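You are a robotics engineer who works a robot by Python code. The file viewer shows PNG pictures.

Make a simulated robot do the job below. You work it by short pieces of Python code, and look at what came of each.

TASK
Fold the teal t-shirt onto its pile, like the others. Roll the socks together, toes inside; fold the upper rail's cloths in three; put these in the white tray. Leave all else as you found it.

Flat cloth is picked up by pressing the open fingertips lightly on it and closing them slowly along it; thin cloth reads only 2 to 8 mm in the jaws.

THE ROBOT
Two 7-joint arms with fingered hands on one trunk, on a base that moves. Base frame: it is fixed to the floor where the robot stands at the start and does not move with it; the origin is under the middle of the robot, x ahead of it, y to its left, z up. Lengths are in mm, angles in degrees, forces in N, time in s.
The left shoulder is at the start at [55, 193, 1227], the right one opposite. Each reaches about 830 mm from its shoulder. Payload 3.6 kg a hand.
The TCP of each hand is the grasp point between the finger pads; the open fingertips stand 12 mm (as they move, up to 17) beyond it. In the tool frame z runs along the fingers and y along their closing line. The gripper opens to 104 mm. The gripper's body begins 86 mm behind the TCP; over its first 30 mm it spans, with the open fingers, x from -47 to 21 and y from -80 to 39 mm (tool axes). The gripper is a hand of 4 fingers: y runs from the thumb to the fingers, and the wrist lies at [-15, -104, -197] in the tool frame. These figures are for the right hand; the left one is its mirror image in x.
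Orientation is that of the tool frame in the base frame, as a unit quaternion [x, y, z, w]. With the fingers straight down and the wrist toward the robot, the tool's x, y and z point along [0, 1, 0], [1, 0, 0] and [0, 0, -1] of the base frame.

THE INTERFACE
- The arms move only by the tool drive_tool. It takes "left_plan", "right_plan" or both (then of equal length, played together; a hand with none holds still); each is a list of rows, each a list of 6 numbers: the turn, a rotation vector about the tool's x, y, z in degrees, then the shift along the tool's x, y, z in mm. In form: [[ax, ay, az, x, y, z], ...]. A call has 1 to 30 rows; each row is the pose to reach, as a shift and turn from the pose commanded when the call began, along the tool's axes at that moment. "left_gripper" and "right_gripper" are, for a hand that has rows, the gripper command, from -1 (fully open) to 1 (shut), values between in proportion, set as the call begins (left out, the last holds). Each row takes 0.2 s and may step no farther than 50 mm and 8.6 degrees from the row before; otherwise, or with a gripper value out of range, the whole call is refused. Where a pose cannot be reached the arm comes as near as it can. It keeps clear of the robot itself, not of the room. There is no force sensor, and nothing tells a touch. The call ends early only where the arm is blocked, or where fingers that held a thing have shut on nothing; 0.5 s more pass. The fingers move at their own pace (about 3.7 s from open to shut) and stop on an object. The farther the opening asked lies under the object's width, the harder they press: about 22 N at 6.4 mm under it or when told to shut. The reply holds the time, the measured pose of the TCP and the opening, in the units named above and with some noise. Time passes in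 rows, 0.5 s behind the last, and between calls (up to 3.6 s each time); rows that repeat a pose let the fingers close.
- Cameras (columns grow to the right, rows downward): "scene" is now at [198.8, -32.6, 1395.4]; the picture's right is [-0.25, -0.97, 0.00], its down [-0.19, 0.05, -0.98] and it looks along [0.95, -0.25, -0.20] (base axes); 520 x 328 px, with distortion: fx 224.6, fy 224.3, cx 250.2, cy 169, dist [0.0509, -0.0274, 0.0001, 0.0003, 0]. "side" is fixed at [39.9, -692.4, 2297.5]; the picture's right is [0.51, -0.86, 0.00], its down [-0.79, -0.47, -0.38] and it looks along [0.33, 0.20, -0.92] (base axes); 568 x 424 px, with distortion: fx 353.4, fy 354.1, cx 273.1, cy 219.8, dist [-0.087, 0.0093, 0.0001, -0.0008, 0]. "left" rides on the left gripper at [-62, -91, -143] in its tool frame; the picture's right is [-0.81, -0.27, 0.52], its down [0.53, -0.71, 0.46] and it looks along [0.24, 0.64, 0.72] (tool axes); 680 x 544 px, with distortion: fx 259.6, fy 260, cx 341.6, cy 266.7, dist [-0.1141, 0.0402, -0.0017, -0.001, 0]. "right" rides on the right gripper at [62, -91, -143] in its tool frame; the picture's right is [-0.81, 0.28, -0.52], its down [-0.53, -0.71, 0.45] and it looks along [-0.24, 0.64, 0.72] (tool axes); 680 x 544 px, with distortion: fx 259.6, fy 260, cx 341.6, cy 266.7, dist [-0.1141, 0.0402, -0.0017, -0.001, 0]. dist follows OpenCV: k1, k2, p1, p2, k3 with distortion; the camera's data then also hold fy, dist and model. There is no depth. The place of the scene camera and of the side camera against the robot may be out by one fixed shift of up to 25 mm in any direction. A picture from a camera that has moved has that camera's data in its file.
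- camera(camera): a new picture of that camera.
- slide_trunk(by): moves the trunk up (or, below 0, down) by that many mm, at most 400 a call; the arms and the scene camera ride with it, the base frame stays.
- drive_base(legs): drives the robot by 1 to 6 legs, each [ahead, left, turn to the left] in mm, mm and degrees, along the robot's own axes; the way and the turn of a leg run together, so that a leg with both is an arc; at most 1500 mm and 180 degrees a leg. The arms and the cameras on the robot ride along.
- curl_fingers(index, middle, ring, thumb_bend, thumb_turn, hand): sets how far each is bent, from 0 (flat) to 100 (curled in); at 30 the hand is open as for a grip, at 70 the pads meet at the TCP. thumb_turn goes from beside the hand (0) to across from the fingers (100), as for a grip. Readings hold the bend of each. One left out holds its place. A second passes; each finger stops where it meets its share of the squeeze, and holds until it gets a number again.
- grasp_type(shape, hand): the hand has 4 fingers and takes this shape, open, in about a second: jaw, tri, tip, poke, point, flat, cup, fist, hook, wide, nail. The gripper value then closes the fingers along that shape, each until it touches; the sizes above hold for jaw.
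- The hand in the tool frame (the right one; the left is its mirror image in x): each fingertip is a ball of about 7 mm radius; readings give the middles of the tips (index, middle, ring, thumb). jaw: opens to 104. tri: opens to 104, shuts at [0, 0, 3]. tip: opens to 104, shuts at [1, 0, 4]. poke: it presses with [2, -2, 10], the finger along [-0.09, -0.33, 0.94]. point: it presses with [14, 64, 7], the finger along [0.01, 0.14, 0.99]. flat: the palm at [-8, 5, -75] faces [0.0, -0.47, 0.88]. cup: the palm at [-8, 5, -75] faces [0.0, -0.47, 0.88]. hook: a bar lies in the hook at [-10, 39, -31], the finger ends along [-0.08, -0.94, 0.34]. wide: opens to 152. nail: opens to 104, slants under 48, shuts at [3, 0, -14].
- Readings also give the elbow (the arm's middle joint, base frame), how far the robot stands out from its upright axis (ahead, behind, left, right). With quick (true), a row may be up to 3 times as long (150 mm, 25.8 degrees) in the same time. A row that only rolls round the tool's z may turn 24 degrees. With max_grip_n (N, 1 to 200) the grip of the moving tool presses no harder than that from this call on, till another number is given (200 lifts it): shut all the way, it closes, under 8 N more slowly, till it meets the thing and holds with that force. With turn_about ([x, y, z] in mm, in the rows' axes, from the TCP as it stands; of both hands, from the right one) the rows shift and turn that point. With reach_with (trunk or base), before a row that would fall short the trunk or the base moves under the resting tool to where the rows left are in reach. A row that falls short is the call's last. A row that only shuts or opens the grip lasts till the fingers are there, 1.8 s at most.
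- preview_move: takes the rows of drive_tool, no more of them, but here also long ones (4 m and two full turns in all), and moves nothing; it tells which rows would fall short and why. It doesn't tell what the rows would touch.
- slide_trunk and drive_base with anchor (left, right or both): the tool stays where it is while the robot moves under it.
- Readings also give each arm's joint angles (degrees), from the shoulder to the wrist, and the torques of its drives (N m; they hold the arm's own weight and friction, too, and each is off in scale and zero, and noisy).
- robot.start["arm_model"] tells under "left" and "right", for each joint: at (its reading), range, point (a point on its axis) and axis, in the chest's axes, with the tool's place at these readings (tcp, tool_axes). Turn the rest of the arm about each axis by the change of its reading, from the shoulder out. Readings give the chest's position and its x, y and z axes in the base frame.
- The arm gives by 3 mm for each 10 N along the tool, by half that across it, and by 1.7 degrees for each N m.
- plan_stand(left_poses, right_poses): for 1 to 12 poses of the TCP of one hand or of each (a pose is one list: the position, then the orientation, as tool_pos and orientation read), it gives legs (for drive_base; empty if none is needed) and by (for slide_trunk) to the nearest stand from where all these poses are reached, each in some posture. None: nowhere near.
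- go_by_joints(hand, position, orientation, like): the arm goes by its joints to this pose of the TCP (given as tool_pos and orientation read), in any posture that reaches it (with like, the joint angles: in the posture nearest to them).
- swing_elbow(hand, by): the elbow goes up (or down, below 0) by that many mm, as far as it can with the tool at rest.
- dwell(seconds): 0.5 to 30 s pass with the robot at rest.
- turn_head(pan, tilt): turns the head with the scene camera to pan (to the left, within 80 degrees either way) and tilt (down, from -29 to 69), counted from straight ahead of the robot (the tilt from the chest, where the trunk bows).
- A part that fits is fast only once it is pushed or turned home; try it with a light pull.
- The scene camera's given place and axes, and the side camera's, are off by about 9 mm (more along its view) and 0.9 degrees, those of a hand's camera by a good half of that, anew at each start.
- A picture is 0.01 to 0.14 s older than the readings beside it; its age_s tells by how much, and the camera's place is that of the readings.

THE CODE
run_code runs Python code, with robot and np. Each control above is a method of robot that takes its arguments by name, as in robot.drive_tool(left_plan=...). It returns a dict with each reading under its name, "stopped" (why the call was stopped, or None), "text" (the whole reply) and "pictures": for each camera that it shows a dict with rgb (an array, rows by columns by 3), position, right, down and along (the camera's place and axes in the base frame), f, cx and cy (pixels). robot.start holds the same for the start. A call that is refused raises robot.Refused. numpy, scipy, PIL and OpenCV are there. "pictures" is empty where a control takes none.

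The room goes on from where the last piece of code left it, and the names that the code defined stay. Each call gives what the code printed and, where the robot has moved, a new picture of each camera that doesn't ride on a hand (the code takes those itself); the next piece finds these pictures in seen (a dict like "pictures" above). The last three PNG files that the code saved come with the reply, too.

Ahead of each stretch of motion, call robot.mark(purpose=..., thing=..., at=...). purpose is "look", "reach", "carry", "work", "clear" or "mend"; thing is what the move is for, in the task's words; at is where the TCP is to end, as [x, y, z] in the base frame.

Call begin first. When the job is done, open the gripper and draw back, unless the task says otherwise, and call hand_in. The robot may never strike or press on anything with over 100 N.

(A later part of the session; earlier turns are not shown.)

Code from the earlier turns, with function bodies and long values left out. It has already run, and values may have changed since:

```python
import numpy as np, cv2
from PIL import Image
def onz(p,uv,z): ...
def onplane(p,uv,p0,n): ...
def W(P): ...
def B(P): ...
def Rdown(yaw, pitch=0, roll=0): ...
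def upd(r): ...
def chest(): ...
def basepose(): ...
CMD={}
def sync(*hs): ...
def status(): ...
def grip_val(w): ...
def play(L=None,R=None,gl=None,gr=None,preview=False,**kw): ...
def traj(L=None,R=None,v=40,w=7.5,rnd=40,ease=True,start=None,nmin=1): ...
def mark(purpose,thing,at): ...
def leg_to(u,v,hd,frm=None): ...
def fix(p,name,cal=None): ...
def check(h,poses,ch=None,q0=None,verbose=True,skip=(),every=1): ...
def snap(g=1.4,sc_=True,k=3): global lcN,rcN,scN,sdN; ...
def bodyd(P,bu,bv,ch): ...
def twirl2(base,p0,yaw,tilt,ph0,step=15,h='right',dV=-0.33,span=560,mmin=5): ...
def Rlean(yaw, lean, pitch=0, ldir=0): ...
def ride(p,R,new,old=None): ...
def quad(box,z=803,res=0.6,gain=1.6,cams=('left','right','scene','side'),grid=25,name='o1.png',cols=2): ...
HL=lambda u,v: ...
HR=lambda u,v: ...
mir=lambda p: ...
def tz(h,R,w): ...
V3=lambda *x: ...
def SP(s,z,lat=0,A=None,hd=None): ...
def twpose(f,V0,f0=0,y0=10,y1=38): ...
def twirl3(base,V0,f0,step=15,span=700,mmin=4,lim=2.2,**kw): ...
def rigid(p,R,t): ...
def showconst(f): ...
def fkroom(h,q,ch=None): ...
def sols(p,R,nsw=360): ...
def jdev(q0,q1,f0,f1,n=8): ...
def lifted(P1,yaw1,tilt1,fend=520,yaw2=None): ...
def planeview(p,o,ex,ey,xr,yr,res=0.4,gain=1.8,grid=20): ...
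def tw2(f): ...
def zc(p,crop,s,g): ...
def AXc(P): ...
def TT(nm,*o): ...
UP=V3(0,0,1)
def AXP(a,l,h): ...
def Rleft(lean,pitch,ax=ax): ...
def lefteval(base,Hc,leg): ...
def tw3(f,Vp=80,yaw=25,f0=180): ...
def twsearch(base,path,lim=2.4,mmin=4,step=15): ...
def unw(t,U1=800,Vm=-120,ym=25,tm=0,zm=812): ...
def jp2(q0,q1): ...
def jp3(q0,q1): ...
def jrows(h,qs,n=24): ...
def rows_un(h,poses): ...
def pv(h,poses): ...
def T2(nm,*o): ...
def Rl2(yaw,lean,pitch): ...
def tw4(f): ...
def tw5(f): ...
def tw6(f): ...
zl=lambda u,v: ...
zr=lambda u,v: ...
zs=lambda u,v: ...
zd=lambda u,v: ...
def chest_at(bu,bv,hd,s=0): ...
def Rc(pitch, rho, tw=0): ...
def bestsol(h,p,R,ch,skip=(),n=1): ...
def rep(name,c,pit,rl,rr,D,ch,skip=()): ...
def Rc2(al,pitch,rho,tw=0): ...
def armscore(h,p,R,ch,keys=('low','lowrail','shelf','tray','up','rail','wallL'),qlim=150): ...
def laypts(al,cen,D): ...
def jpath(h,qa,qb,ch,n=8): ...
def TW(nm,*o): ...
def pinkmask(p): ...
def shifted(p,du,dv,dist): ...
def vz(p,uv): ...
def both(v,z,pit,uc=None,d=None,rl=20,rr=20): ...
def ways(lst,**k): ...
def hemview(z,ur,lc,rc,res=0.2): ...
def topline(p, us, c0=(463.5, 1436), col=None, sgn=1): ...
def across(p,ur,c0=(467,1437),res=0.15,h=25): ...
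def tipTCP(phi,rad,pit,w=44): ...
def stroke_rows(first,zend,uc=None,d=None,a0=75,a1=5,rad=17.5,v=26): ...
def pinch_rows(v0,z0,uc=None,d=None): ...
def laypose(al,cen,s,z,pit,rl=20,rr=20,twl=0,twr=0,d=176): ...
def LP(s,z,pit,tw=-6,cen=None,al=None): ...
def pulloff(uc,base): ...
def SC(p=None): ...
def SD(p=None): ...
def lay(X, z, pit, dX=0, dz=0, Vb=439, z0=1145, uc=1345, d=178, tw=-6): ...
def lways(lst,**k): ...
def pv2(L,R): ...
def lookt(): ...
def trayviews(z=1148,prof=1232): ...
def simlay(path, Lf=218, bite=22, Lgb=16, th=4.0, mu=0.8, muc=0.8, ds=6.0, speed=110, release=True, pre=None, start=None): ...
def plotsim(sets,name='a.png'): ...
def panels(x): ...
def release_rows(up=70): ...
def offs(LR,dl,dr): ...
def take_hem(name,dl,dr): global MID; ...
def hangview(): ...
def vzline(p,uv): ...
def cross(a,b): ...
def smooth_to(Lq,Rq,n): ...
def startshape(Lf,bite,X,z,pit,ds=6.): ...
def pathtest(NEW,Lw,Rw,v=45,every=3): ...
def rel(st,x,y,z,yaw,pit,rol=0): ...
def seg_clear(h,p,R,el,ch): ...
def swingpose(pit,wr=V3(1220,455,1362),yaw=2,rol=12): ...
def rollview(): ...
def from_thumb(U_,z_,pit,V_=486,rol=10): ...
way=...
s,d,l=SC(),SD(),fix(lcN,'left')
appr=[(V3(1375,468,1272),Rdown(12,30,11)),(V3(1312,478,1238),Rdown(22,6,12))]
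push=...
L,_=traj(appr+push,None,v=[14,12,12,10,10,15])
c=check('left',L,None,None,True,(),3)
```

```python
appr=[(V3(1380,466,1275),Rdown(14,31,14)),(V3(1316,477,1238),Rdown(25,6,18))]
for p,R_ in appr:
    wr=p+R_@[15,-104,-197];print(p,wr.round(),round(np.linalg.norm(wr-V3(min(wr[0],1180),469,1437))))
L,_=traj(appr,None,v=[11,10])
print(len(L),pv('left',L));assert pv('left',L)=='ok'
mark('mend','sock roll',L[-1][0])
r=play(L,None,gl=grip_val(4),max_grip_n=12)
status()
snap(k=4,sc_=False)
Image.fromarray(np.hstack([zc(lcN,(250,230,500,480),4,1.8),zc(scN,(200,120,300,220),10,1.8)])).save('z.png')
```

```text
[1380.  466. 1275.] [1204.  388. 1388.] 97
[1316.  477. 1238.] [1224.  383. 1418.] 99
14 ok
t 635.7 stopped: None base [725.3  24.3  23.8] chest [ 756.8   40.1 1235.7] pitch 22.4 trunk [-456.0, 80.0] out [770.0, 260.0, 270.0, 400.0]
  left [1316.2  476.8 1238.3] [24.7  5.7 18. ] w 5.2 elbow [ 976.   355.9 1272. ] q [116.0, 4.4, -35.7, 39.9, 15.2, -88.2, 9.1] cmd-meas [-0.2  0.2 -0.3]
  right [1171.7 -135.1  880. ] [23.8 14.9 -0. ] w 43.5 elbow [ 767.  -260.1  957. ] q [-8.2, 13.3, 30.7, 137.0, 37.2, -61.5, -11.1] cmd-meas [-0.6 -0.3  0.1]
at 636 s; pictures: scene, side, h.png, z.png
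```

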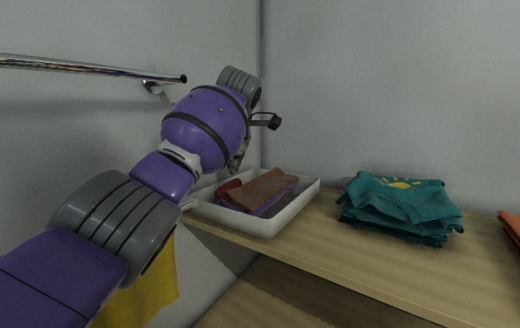

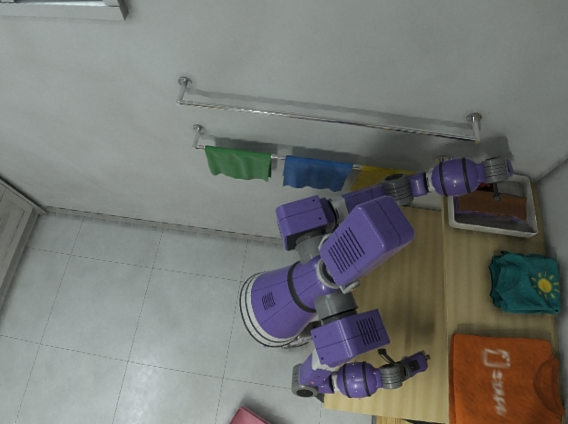

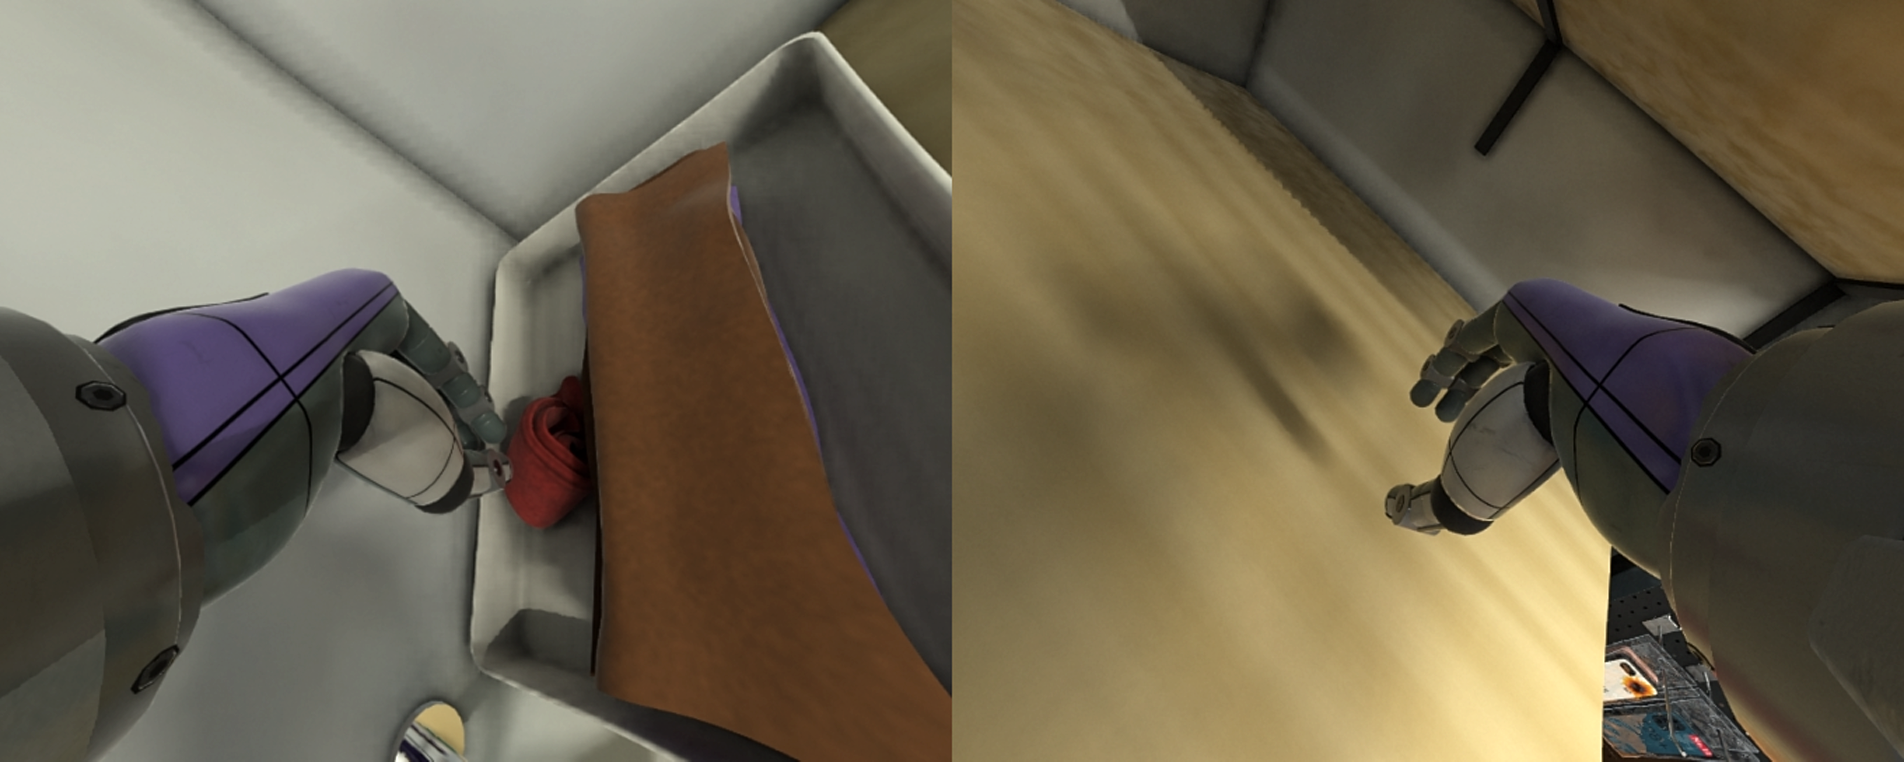

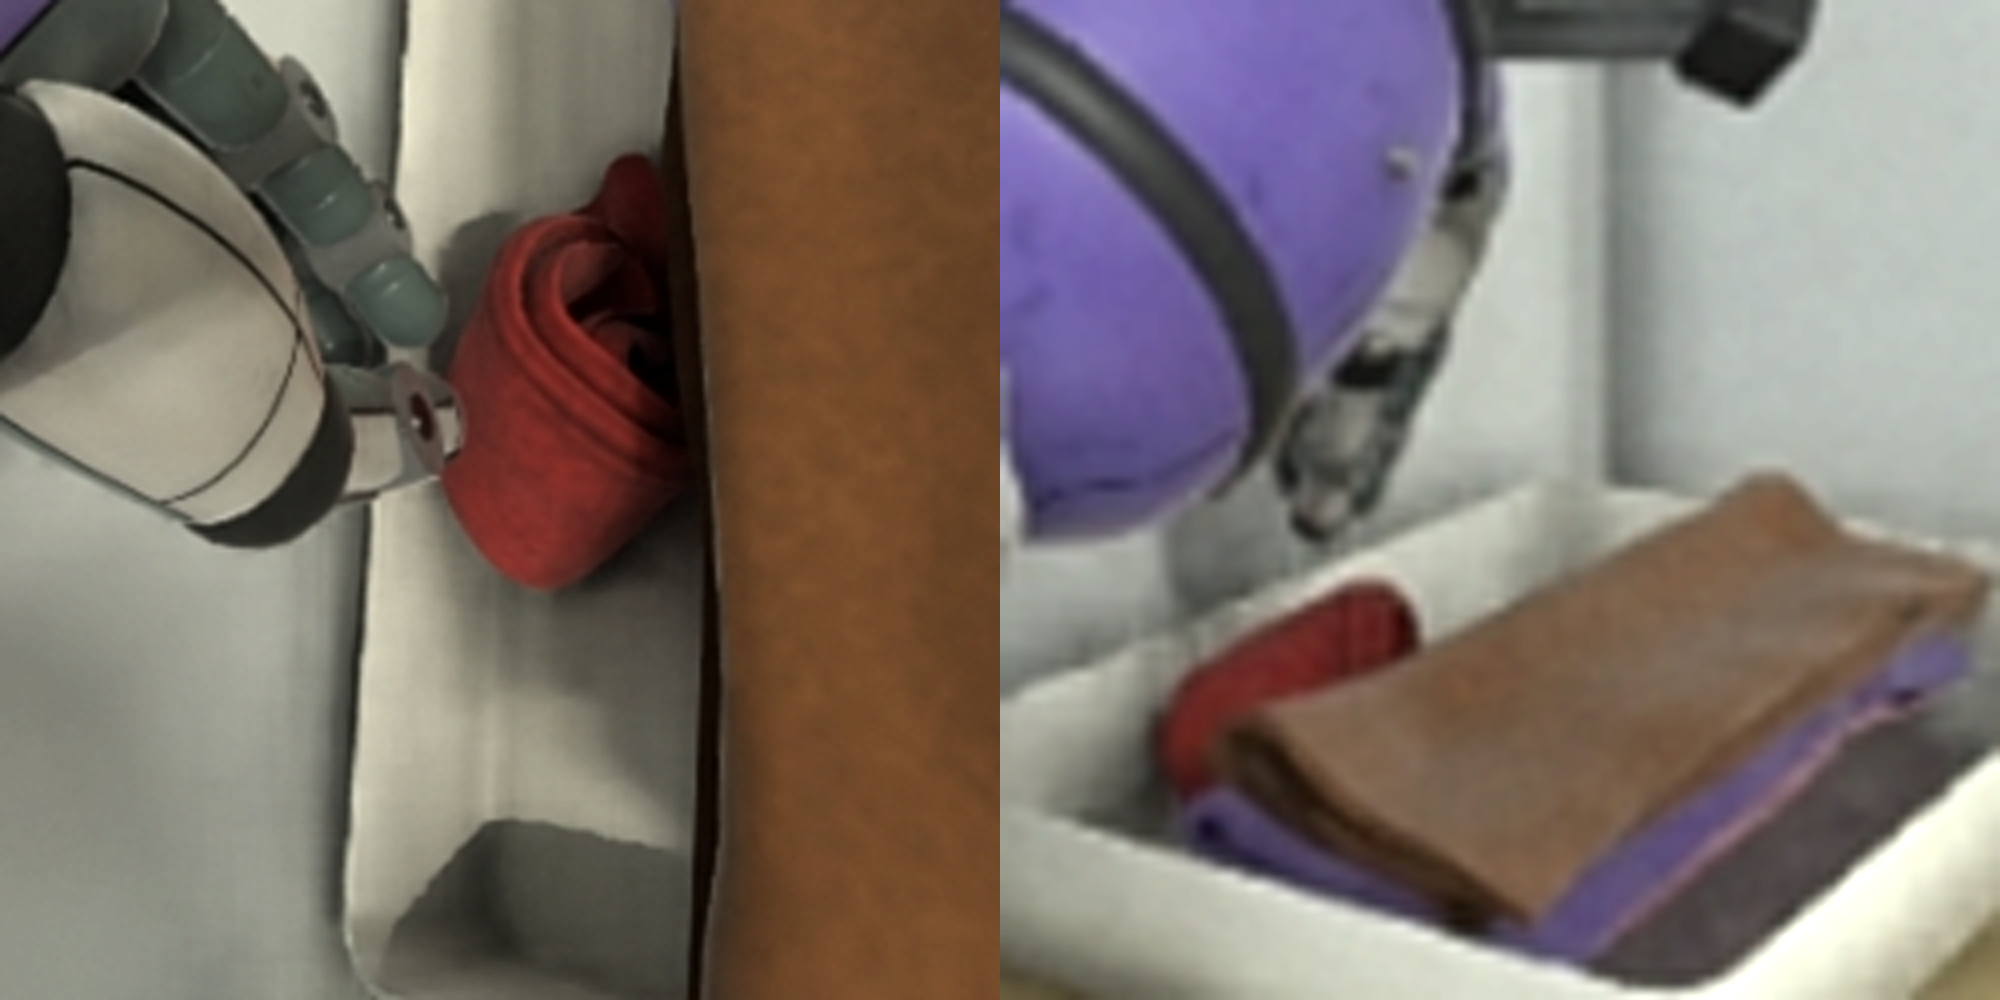

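```python
l=fix(lcN,'left');s=SC();LROLL=lcN
Image.fromarray(np.hstack([planeview(l,V3(0,0,z),V3(1,0,0),V3(0,1,0),(1230,1430),(420,560),0.3,1.9,20) for z in (1150,1175,1198)])).save('a.png')
Image.fromarray(zc(lcN,(345,255,445,390),8,2.1)).save('b.png')
TW('top front',(s,(238,178.5)),(l,(392,284)))
TW('rear',(s,(216,193)),(l,(385,376)))
TW('far top',(s,(221,186)),(l,(362,330)))
```

```text
top front [1350.2  478.9 1194.8] err [7.6 7.6]
rear [1284.   505.8 1168.9] err [5.1 5.1]
far top [1326.7  528.7 1172.6] err [2.1 2.1]
at 636 s; pictures: b.png
```

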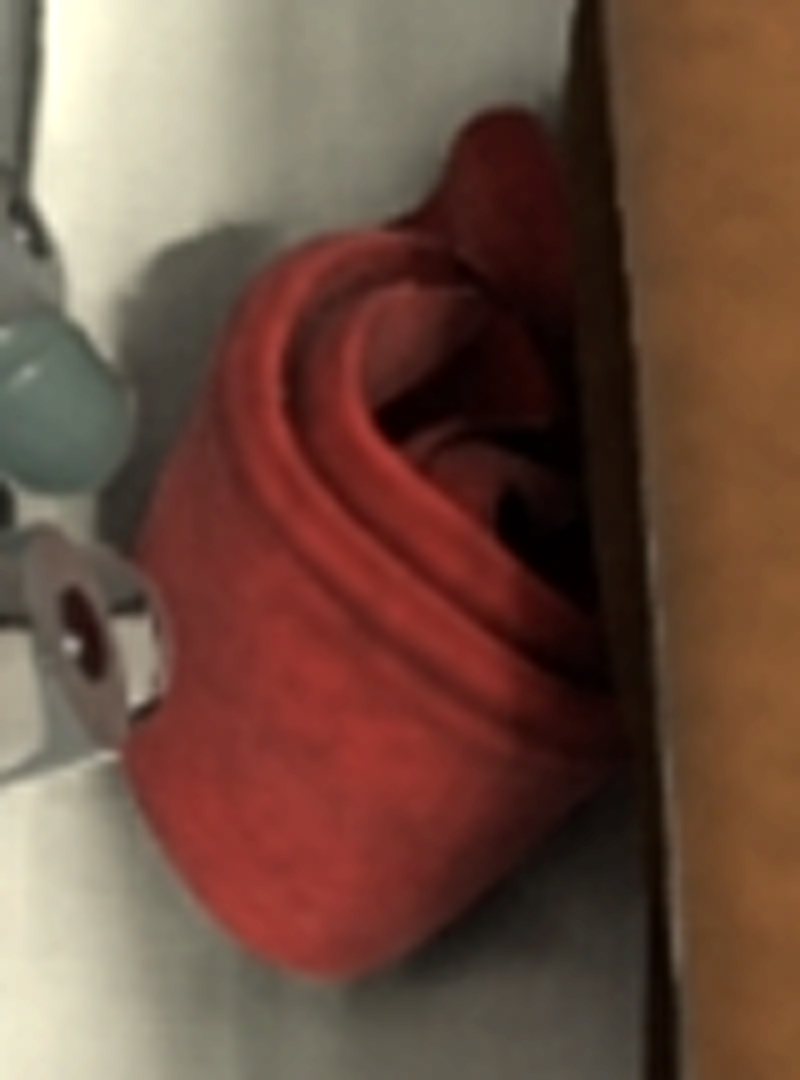

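View /workdir/runs/start0/a.png

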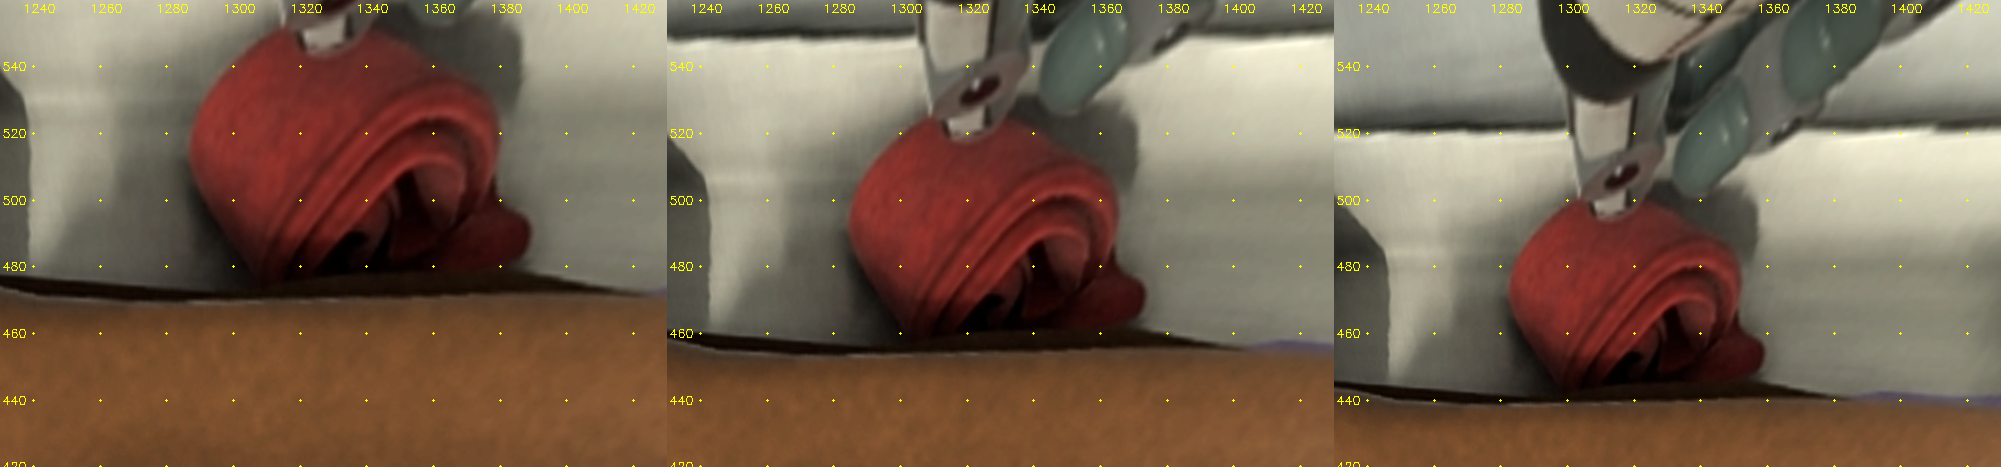

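```python
push=[(V3(1304,487,1204),Rdown(25,0,15)),(V3(1311,489,1192),Rdown(24,0,13)),(V3(1342,490,1191),Rdown(22,6,12)),(V3(1380,490,1188),Rdown(20,16,12)),(V3(1384,486,1215),Rdown(20,20,13)),(V3(1374,476,1248),Rdown(22,22,16))]
for p,R_ in push:
    wr=p+R_@[15,-104,-197];print(p,wr.round(),round(np.linalg.norm(wr-V3(min(wr[0],1180),469,1437))))
L,_=traj(push,None,v=[12,7,8,8,10,14],rnd=12)
print(len(L),pv('left',L));assert pv('left',L)=='ok'
mark('mend','sock roll',L[-1][0])
r=play(L,None)
status()
snap(k=4,sc_=False)
l=fix(lcN,'left')
Image.fromarray(np.hstack([zc(lcN,(280,260,530,510),4,1.9),zc(scN,(200,120,300,220),10,1.8)])).save('z.png')
Image.fromarray(np.hstack([planeview(l,V3(0,0,z),V3(1,0,0),V3(0,1,0),(1250,1450),(420,560),0.3,1.9,20) for z in (1150,1175,1198)])).save('a.png')
```

```text
[1304.  487. 1204.] [1225.  410. 1398.] 84
[1311.  489. 1192.] [1228.  420. 1387.] 85
[1342.  490. 1191.] [1237.  419. 1375.] 98
[1380.  490. 1188.] [1244.  413. 1348.] 124
[1384.  486. 1215.] [1240.  402. 1363.] 116
[1374.  476. 1248.] [1232.  376. 1388.] 117
20 ok
t 640.1 stopped: None base [725.3  24.3  23.8] chest [ 756.9   40.2 1235.7] pitch 22.4 trunk [-456.0, 80.0] out [810.0, 260.0, 270.0, 400.0]
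  left [1374.2  476.4 1247.7] [21.9 21.8 15.9] w 3.9 elbow [ 979.7  354.4 1250. ] q [111.9, 3.8, -34.7, 42.2, 10.1, -71.1, 14.2] cmd-meas [-0.2 -0.4  0.3]
  right [1171.7 -135.1  880. ] [23.9 14.9 -0. ] w 43.5 elbow [ 767.9 -260.5  957. ] q [-8.2, 13.3, 30.7, 137.0, 37.2, -61.5, -11.1] cmd-meas [-0.6 -0.3  0.1]
at 640 s; pictures: scene, side, h.png, z.png
```

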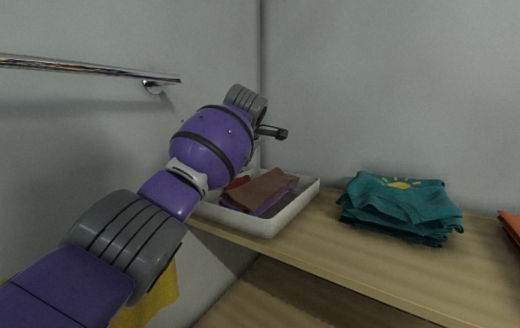

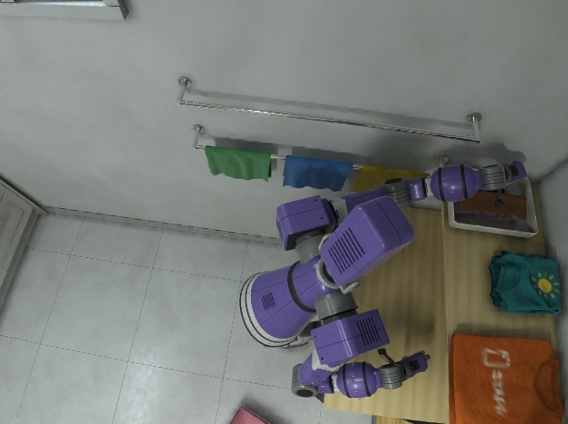

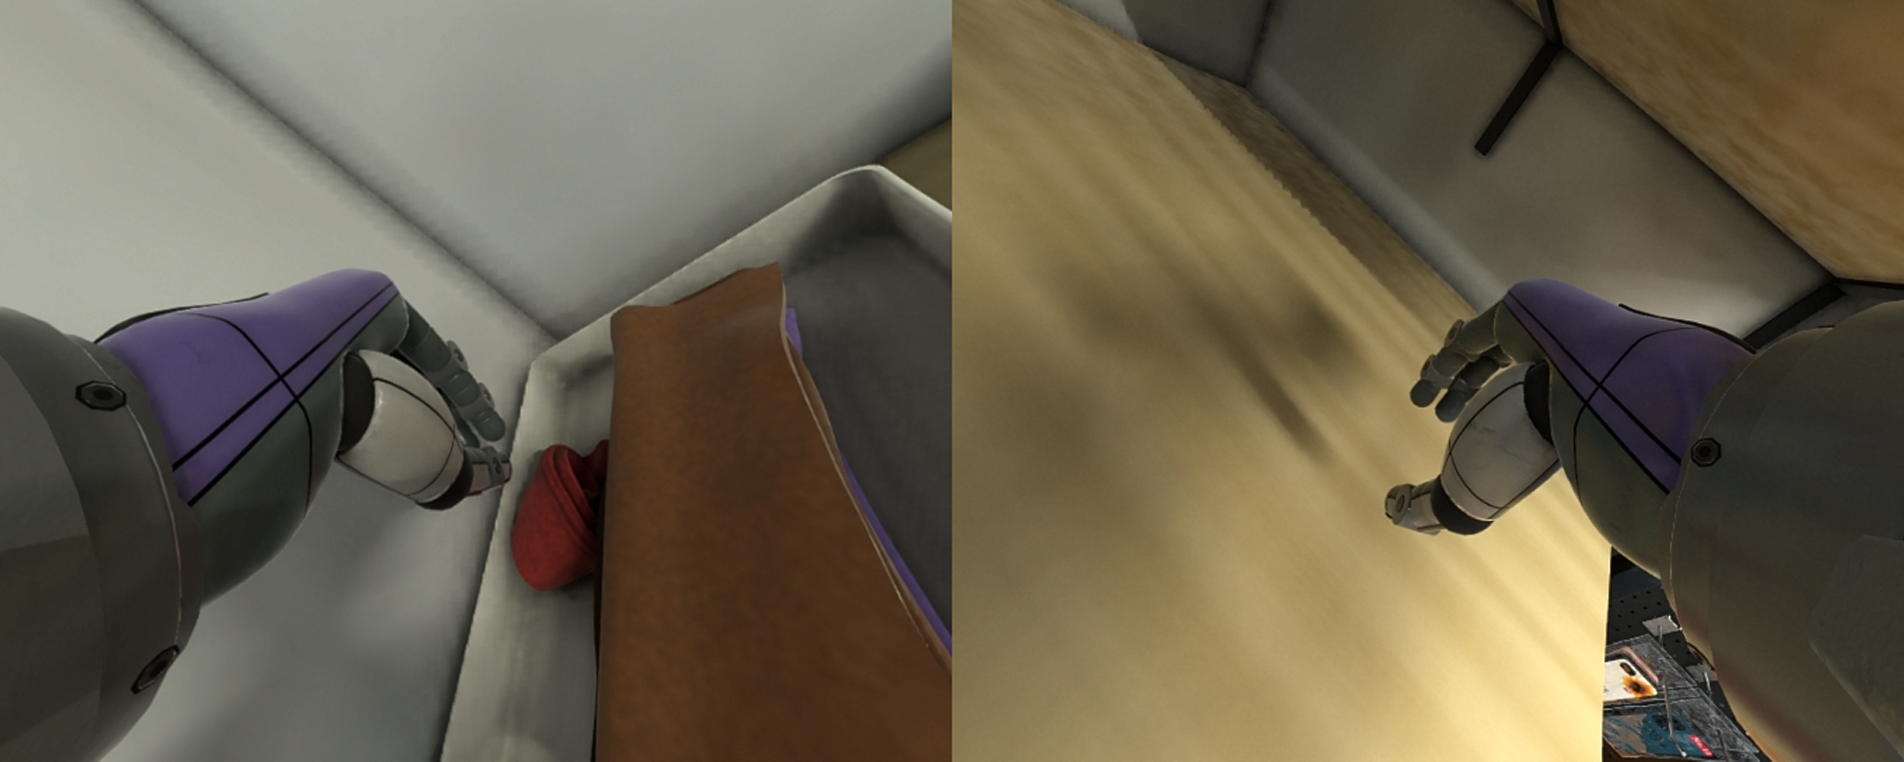

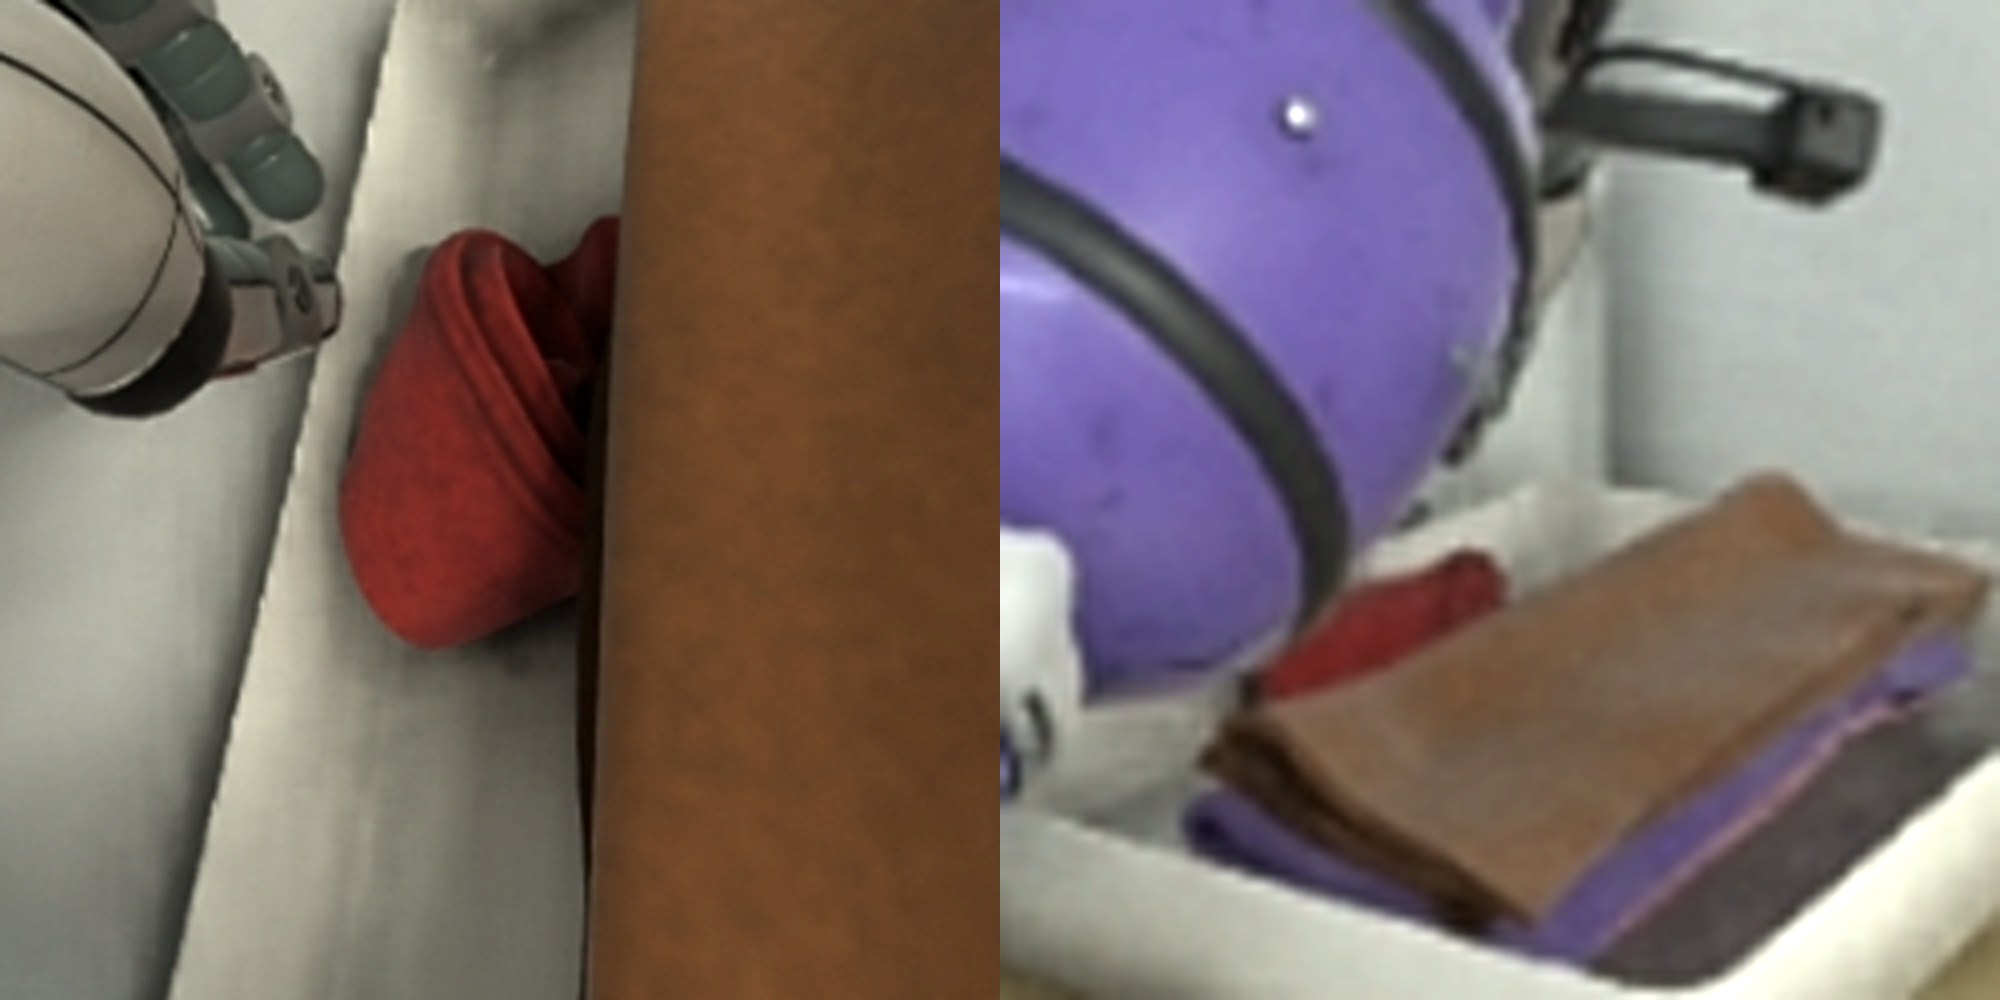

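View /workdir/runs/start0/a.png

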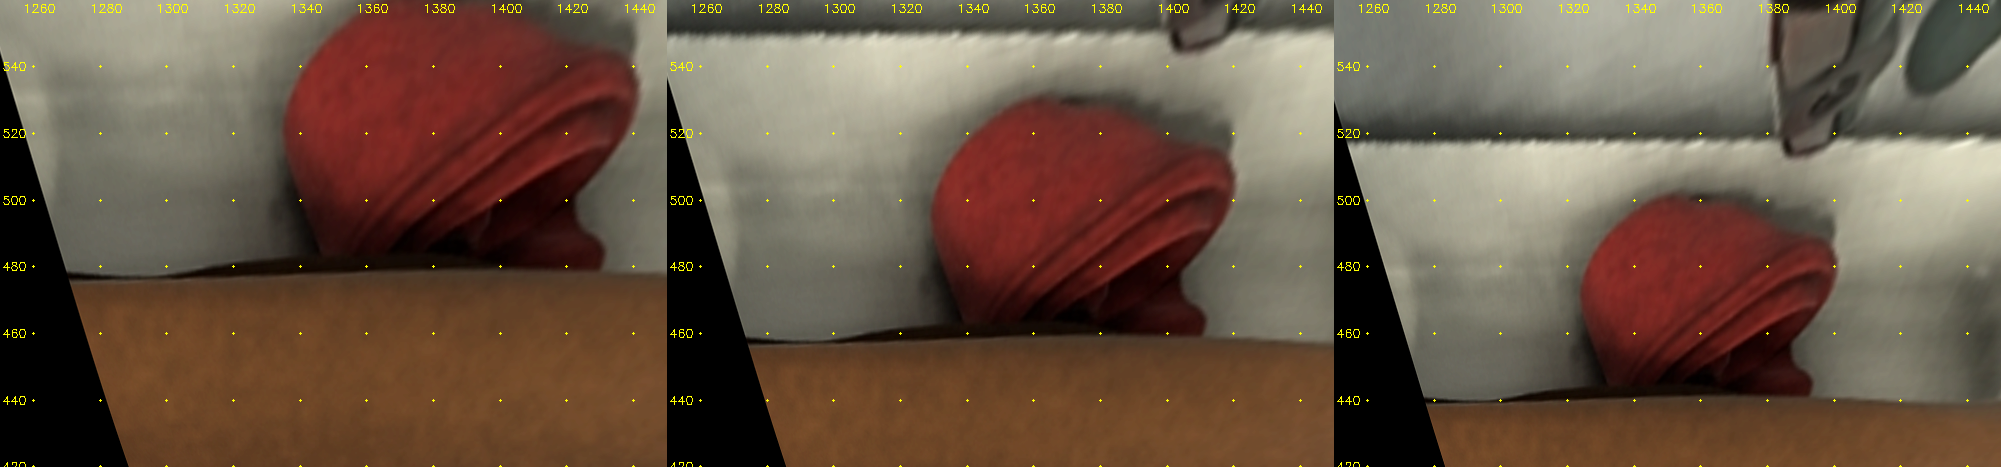

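```python
l=fix(lcN,'left');s=SC();LROLL2=lcN
Image.fromarray(zc(lcN,(355,300,445,430),8,2.3)).save('b.png')
TW('front tip',(s,(248.3,176)),(l,(399,318)))
TW('front tip',(s,(246,175.5)),(l,(394,320)))
for z in (1150,1156,1162): print(z,W(onz(l,(431,314.5),z)).round())
for z in (1160,1170,1180): print('rear',z,W(onz(l,(388,422),z)).round())
# check of the camera on the tray's far rim and corner
print([W(onz(l,uv,1187)).round() for uv in ((379,262),(340,420),(622,119))])
```

```text
front tip [1408.8  490.4 1186.3] err [2.4 2.4]
front tip [1408.9  498.1 1186. ] err [3.4 3.4]
1150 [1430.  483. 1150.]
1156 [1425.  478. 1156.]
1162 [1421.  473. 1162.]
rear 1160 [1332.  510. 1160.]
rear 1170 [1330.  500. 1170.]
rear 1180 [1328.  489. 1180.]
[array([1497.,  532., 1187.]), array([1325.,  537., 1187.]), array([1497.,  312., 1187.])]
at 640 s; pictures: b.png
```

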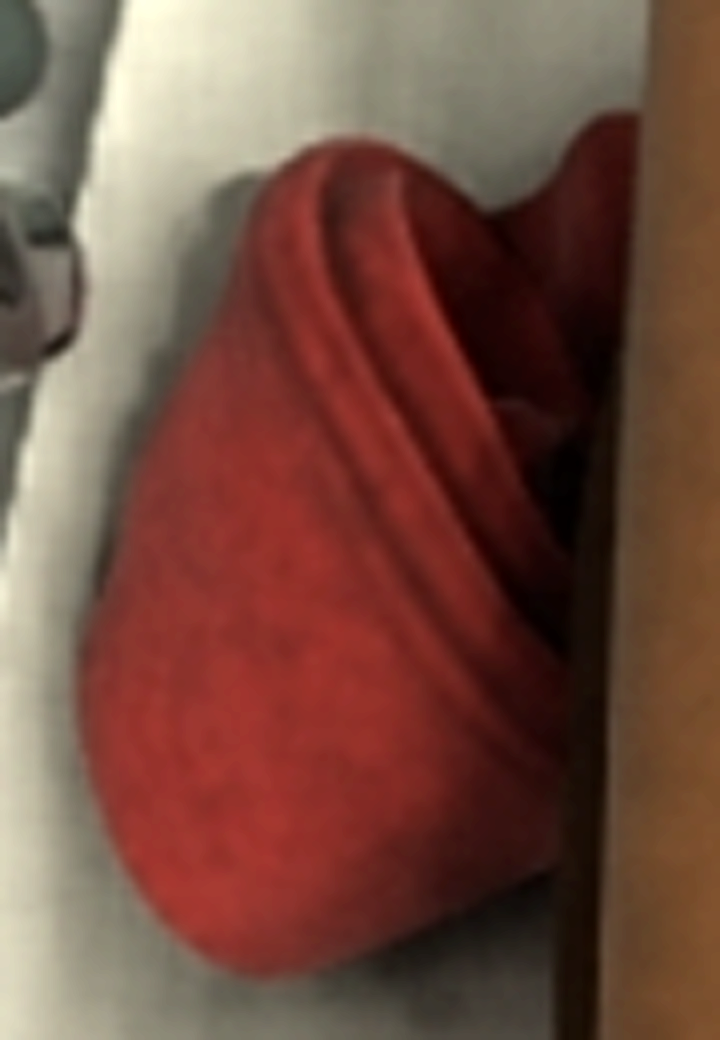

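```python
mid=(450,-70,0);BS=(232,-325,0)
legs=[leg_to(*mid),leg_to(*BS,frm=np.array(mid,float))];print(legs)
mark('clear','sock roll',ride(*CMD['left'],BS)[0])
r=upd(robot.drive_base(legs=legs));sync('left');sync('right')
mark('look','pink floor bin',CMD['right'][0])
r=upd(robot.turn_head(pan=-22,tilt=55))
status()
snap(k=4,sc_=False)
s,d=SC(),SD()
Image.fromarray(np.hstack([planeview(c,V3(0,0,131),V3(1,0,0),V3(0,1,0),(300,900),(-950,-350),1,g,50) for c,g in((d,1.3),(s,1.3),(fix(rcN,'right'),1.3))])).save('a.png')
Image.fromarray(zc(sdN,(430,150,568,330),6,1.5)).save('z.png')
```

```text
[[-290.8742042243888, -35.77174404951881, -23.799999999999997], [-218.0, -255.0, 0.0]]
t 646.4 stopped: None base [ 229.6 -323.4   -0.4] chest [ 264.1 -321.  1235.7] pitch 22.4 trunk [-457.0, 80.0] out [810.0, 260.0, 270.0, 400.0]
  left [1006.7 -178.7 1247.7] [-2.6 22.  15.9] w 3.9 elbow [ 596.6 -126.  1248. ] q [111.7, 3.9, -34.8, 42.6, 10.0, -71.0, 14.4] cmd-meas [-0.2 -0.1  0.2]
  right [ 569.4 -651.9  880. ] [-0.5 14.9  0. ] w 43.5 elbow [ 149.4 -599.1  957. ] q [-8.2, 13.3, 30.7, 137.0, 37.2, -61.5, -11.1] cmd-meas [-0.  -0.1  0. ]
at 646 s; pictures: scene, side, h.png, a.png, z.png
```

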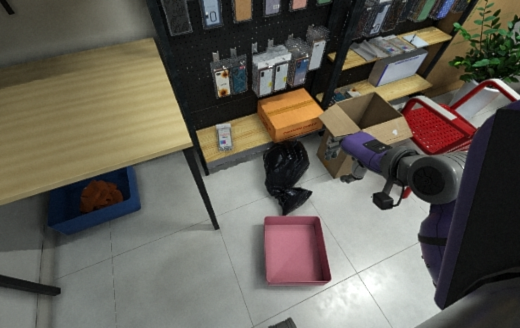

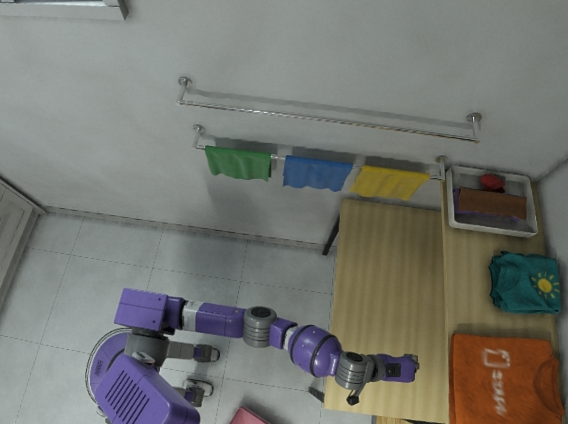

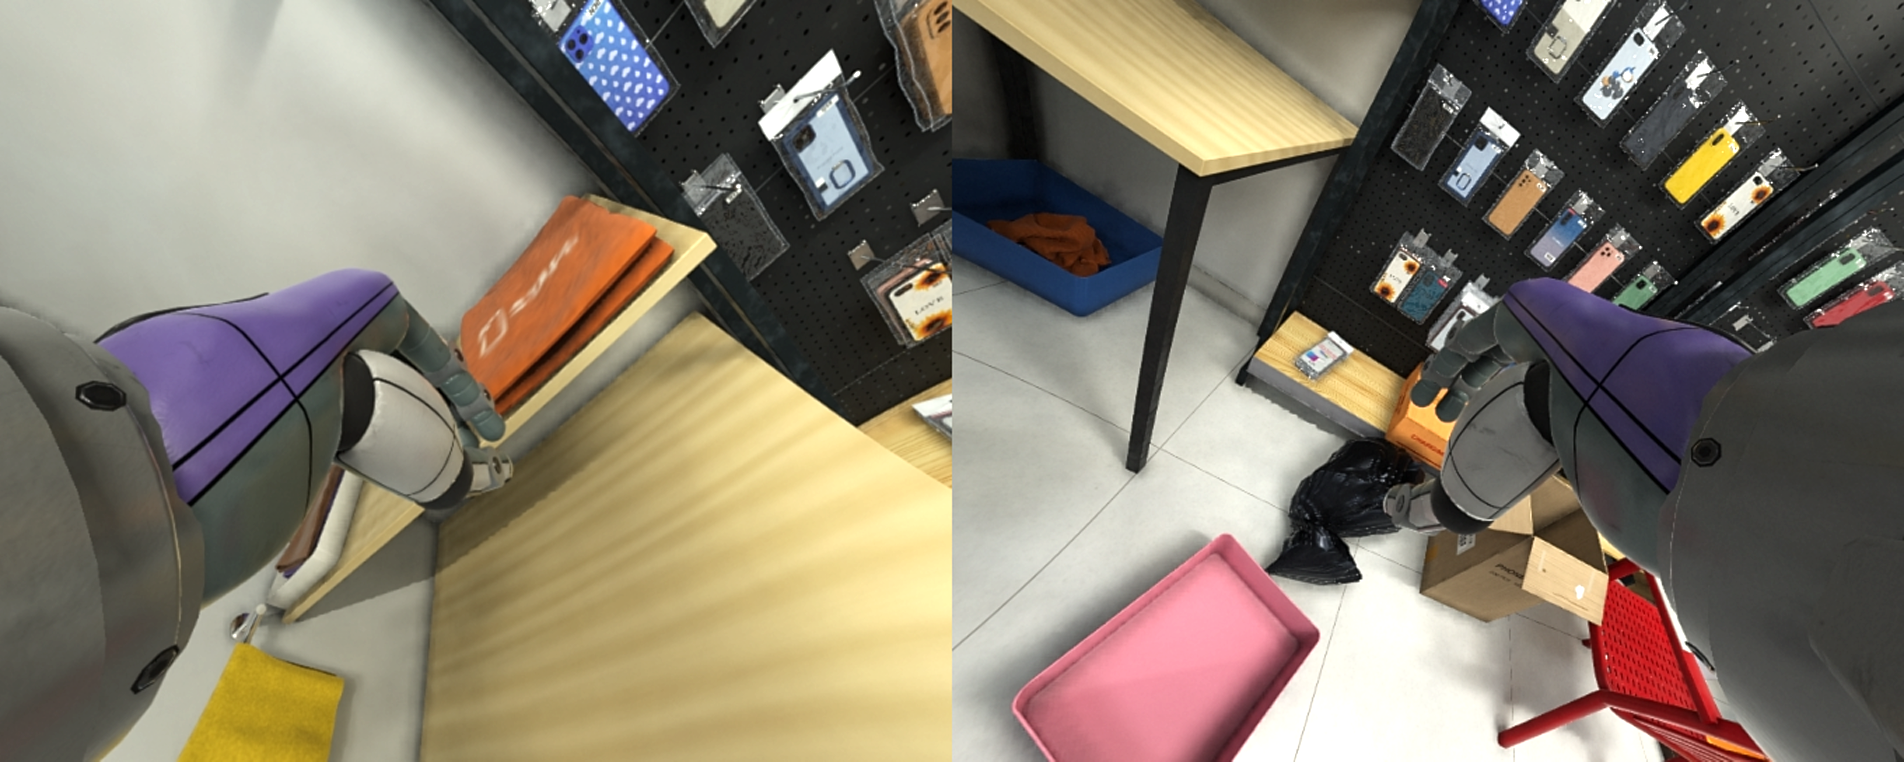

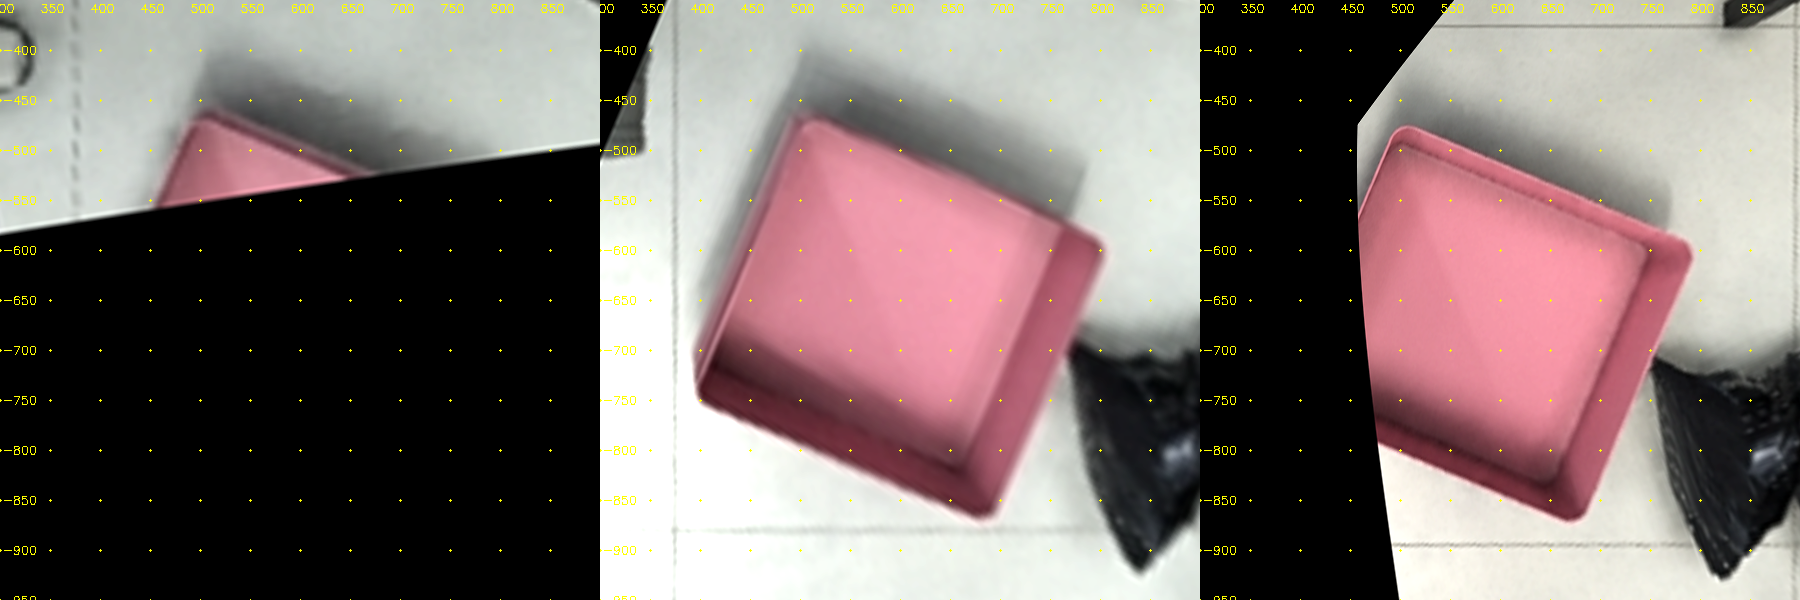

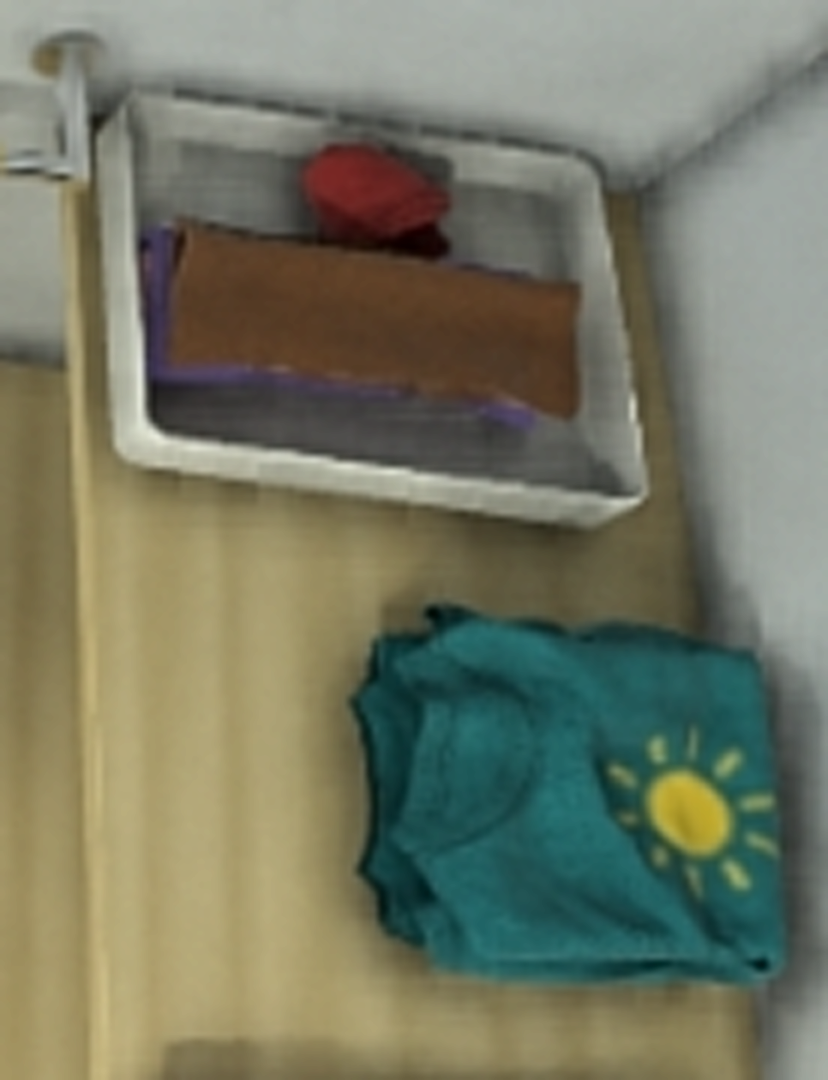

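```python
st=basepose()
G=V3(648,-531,108);Rb=Rdown(68,0)
Lw=[(V3(800,-95,1085),Rdown(0,25,8)),(V3(625,-35,860),Rdown(0,15,0)),rel(st,300,320,680,0,10)]
Rw=[(V3(600,-610,810),Rdown(22,10)),(V3(630,-560,720),Rdown(48,4)),(G+UP*532,Rb)]
L,R=traj(Lw,Rw,v=45)
print(len(L),pv2(L,R))
a=check('left',L,None,None,True,(),4);b=check('right',R,None,None,True,(),4);print(a[0],b[0])
for tr in (-400,-430):
  for stn,p,R_ in ((st,G,Rb),((178,50,0),V3(596,-158,115),Rdown(72,0)),((178,50,0),V3(636,45,110),Rdown(75,0))):
    ch=chest_at(*stn,tr);s_,d_=bestsol('right',p,R_,ch);print(tr,p,round(d_),None if s_ is None else s_.round().tolist())
```

```text
19 ok
l 0 [ 991. -172. 1235.] [-2. 22. 15.] d 560 q [107.   8. -36.  55.  11. -76.  17.] el [ 596. -103. 1220.] m 31 clr 218 orange 4
l 4 [ 862. -120. 1134.] [-1. 24. 10.] d 405 q [ 78.  32. -33. 107.  16. -88.  30.] el [ 524.   21. 1093.] m 27 clr 318 shelf 4
l 8 [ 747.  -77. 1017.] [ 0. 22.  6.] d 303 q [ 41.  46. -18. 131.  16. -79.  39.] el [ 385.   90. 1028.] m 13 clr 283 table 4
l 12 [644. -41. 884.] [ 0. 16.  1.] d 292 q [ -0.  50.  -1. 133.  11. -54.  42.] el [ 235.  109. 1030.] m 11 clr 243 table 4
l 16 [561. -15. 737.] [-0. 12.  0.] d 370 q [-15.  39.  -1. 115.   3. -28.  36.] el [ 159.   66. 1017.] m 29 clr 272 table 4
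r 0 [ 572. -649.  875.] [ 1. 14. -0.] d 281 q [ -7.  13.  30. 136.  38. -62. -14.] el [ 154. -598.  955.] m 8 clr 418 table 4
r 4 [ 591. -623.  831.] [15. 11. -0.] d 327 q [ -2.  15.  25. 125.  46. -64. -29.] el [ 183. -605.  945.] m 19 clr 371 table 4
r 8 [ 609. -595.  783.] [30.  8. -0.] d 380 q [  6.  16.  19. 113.  50. -67. -45.] el [ 222. -607.  935.] m 31 clr 323 table 4
r 12 [ 626. -566.  729.] [45.  5. -0.] d 438 q [ 15.  15.  13.  98.  52. -71. -61.] el [ 269. -602.  928.] m 38 clr 278 table 4
r 16 [ 642. -540.  665.] [62.  1. -0.] d 506 q [ 26.  14.   6.  77.  51. -72. -80.] el [ 327. -590.  928.] m 37 clr 244 table 4
[np.float64(9.523393657296083), np.float64(218.33571550761408)] [np.float64(8.2036407486259), np.float64(236.12695911600656)]
-400 [ 648. -531.  108.] 567 [81.0, 35.0, -108.0, 51.0, 7.0, 20.0, 36.0, 522.0, -675.0, 573.0, 39.0]
-400 [ 596. -158.  115.] 564 [82.0, 36.0, -109.0, 53.0, 1.0, 21.0, 39.0, 475.0, -305.0, 579.0, 38.0]
-400 [636.  45. 110.] 583 [87.0, 9.0, -120.0, 40.0, 0.0, 12.0, 56.0, 521.0, -164.0, 557.0, 27.0]
-430 [ 648. -531.  108.] 540 [85.0, 42.0, -110.0, 64.0, 4.0, 14.0, 39.0, 524.0, -705.0, 568.0, 37.0]
-430 [ 596. -158.  115.] 537 [89.0, 42.0, -117.0, 65.0, 11.0, 16.0, 34.0, 488.0, -331.0, 579.0, 30.0]
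-430 [636.  45. 110.] 557 [93.0, 15.0, -122.0, 56.0, -13.0, 4.0, 71.0, 541.0, -197.0, 548.0, 25.0]
at 646 s; pictures: scene, side
```

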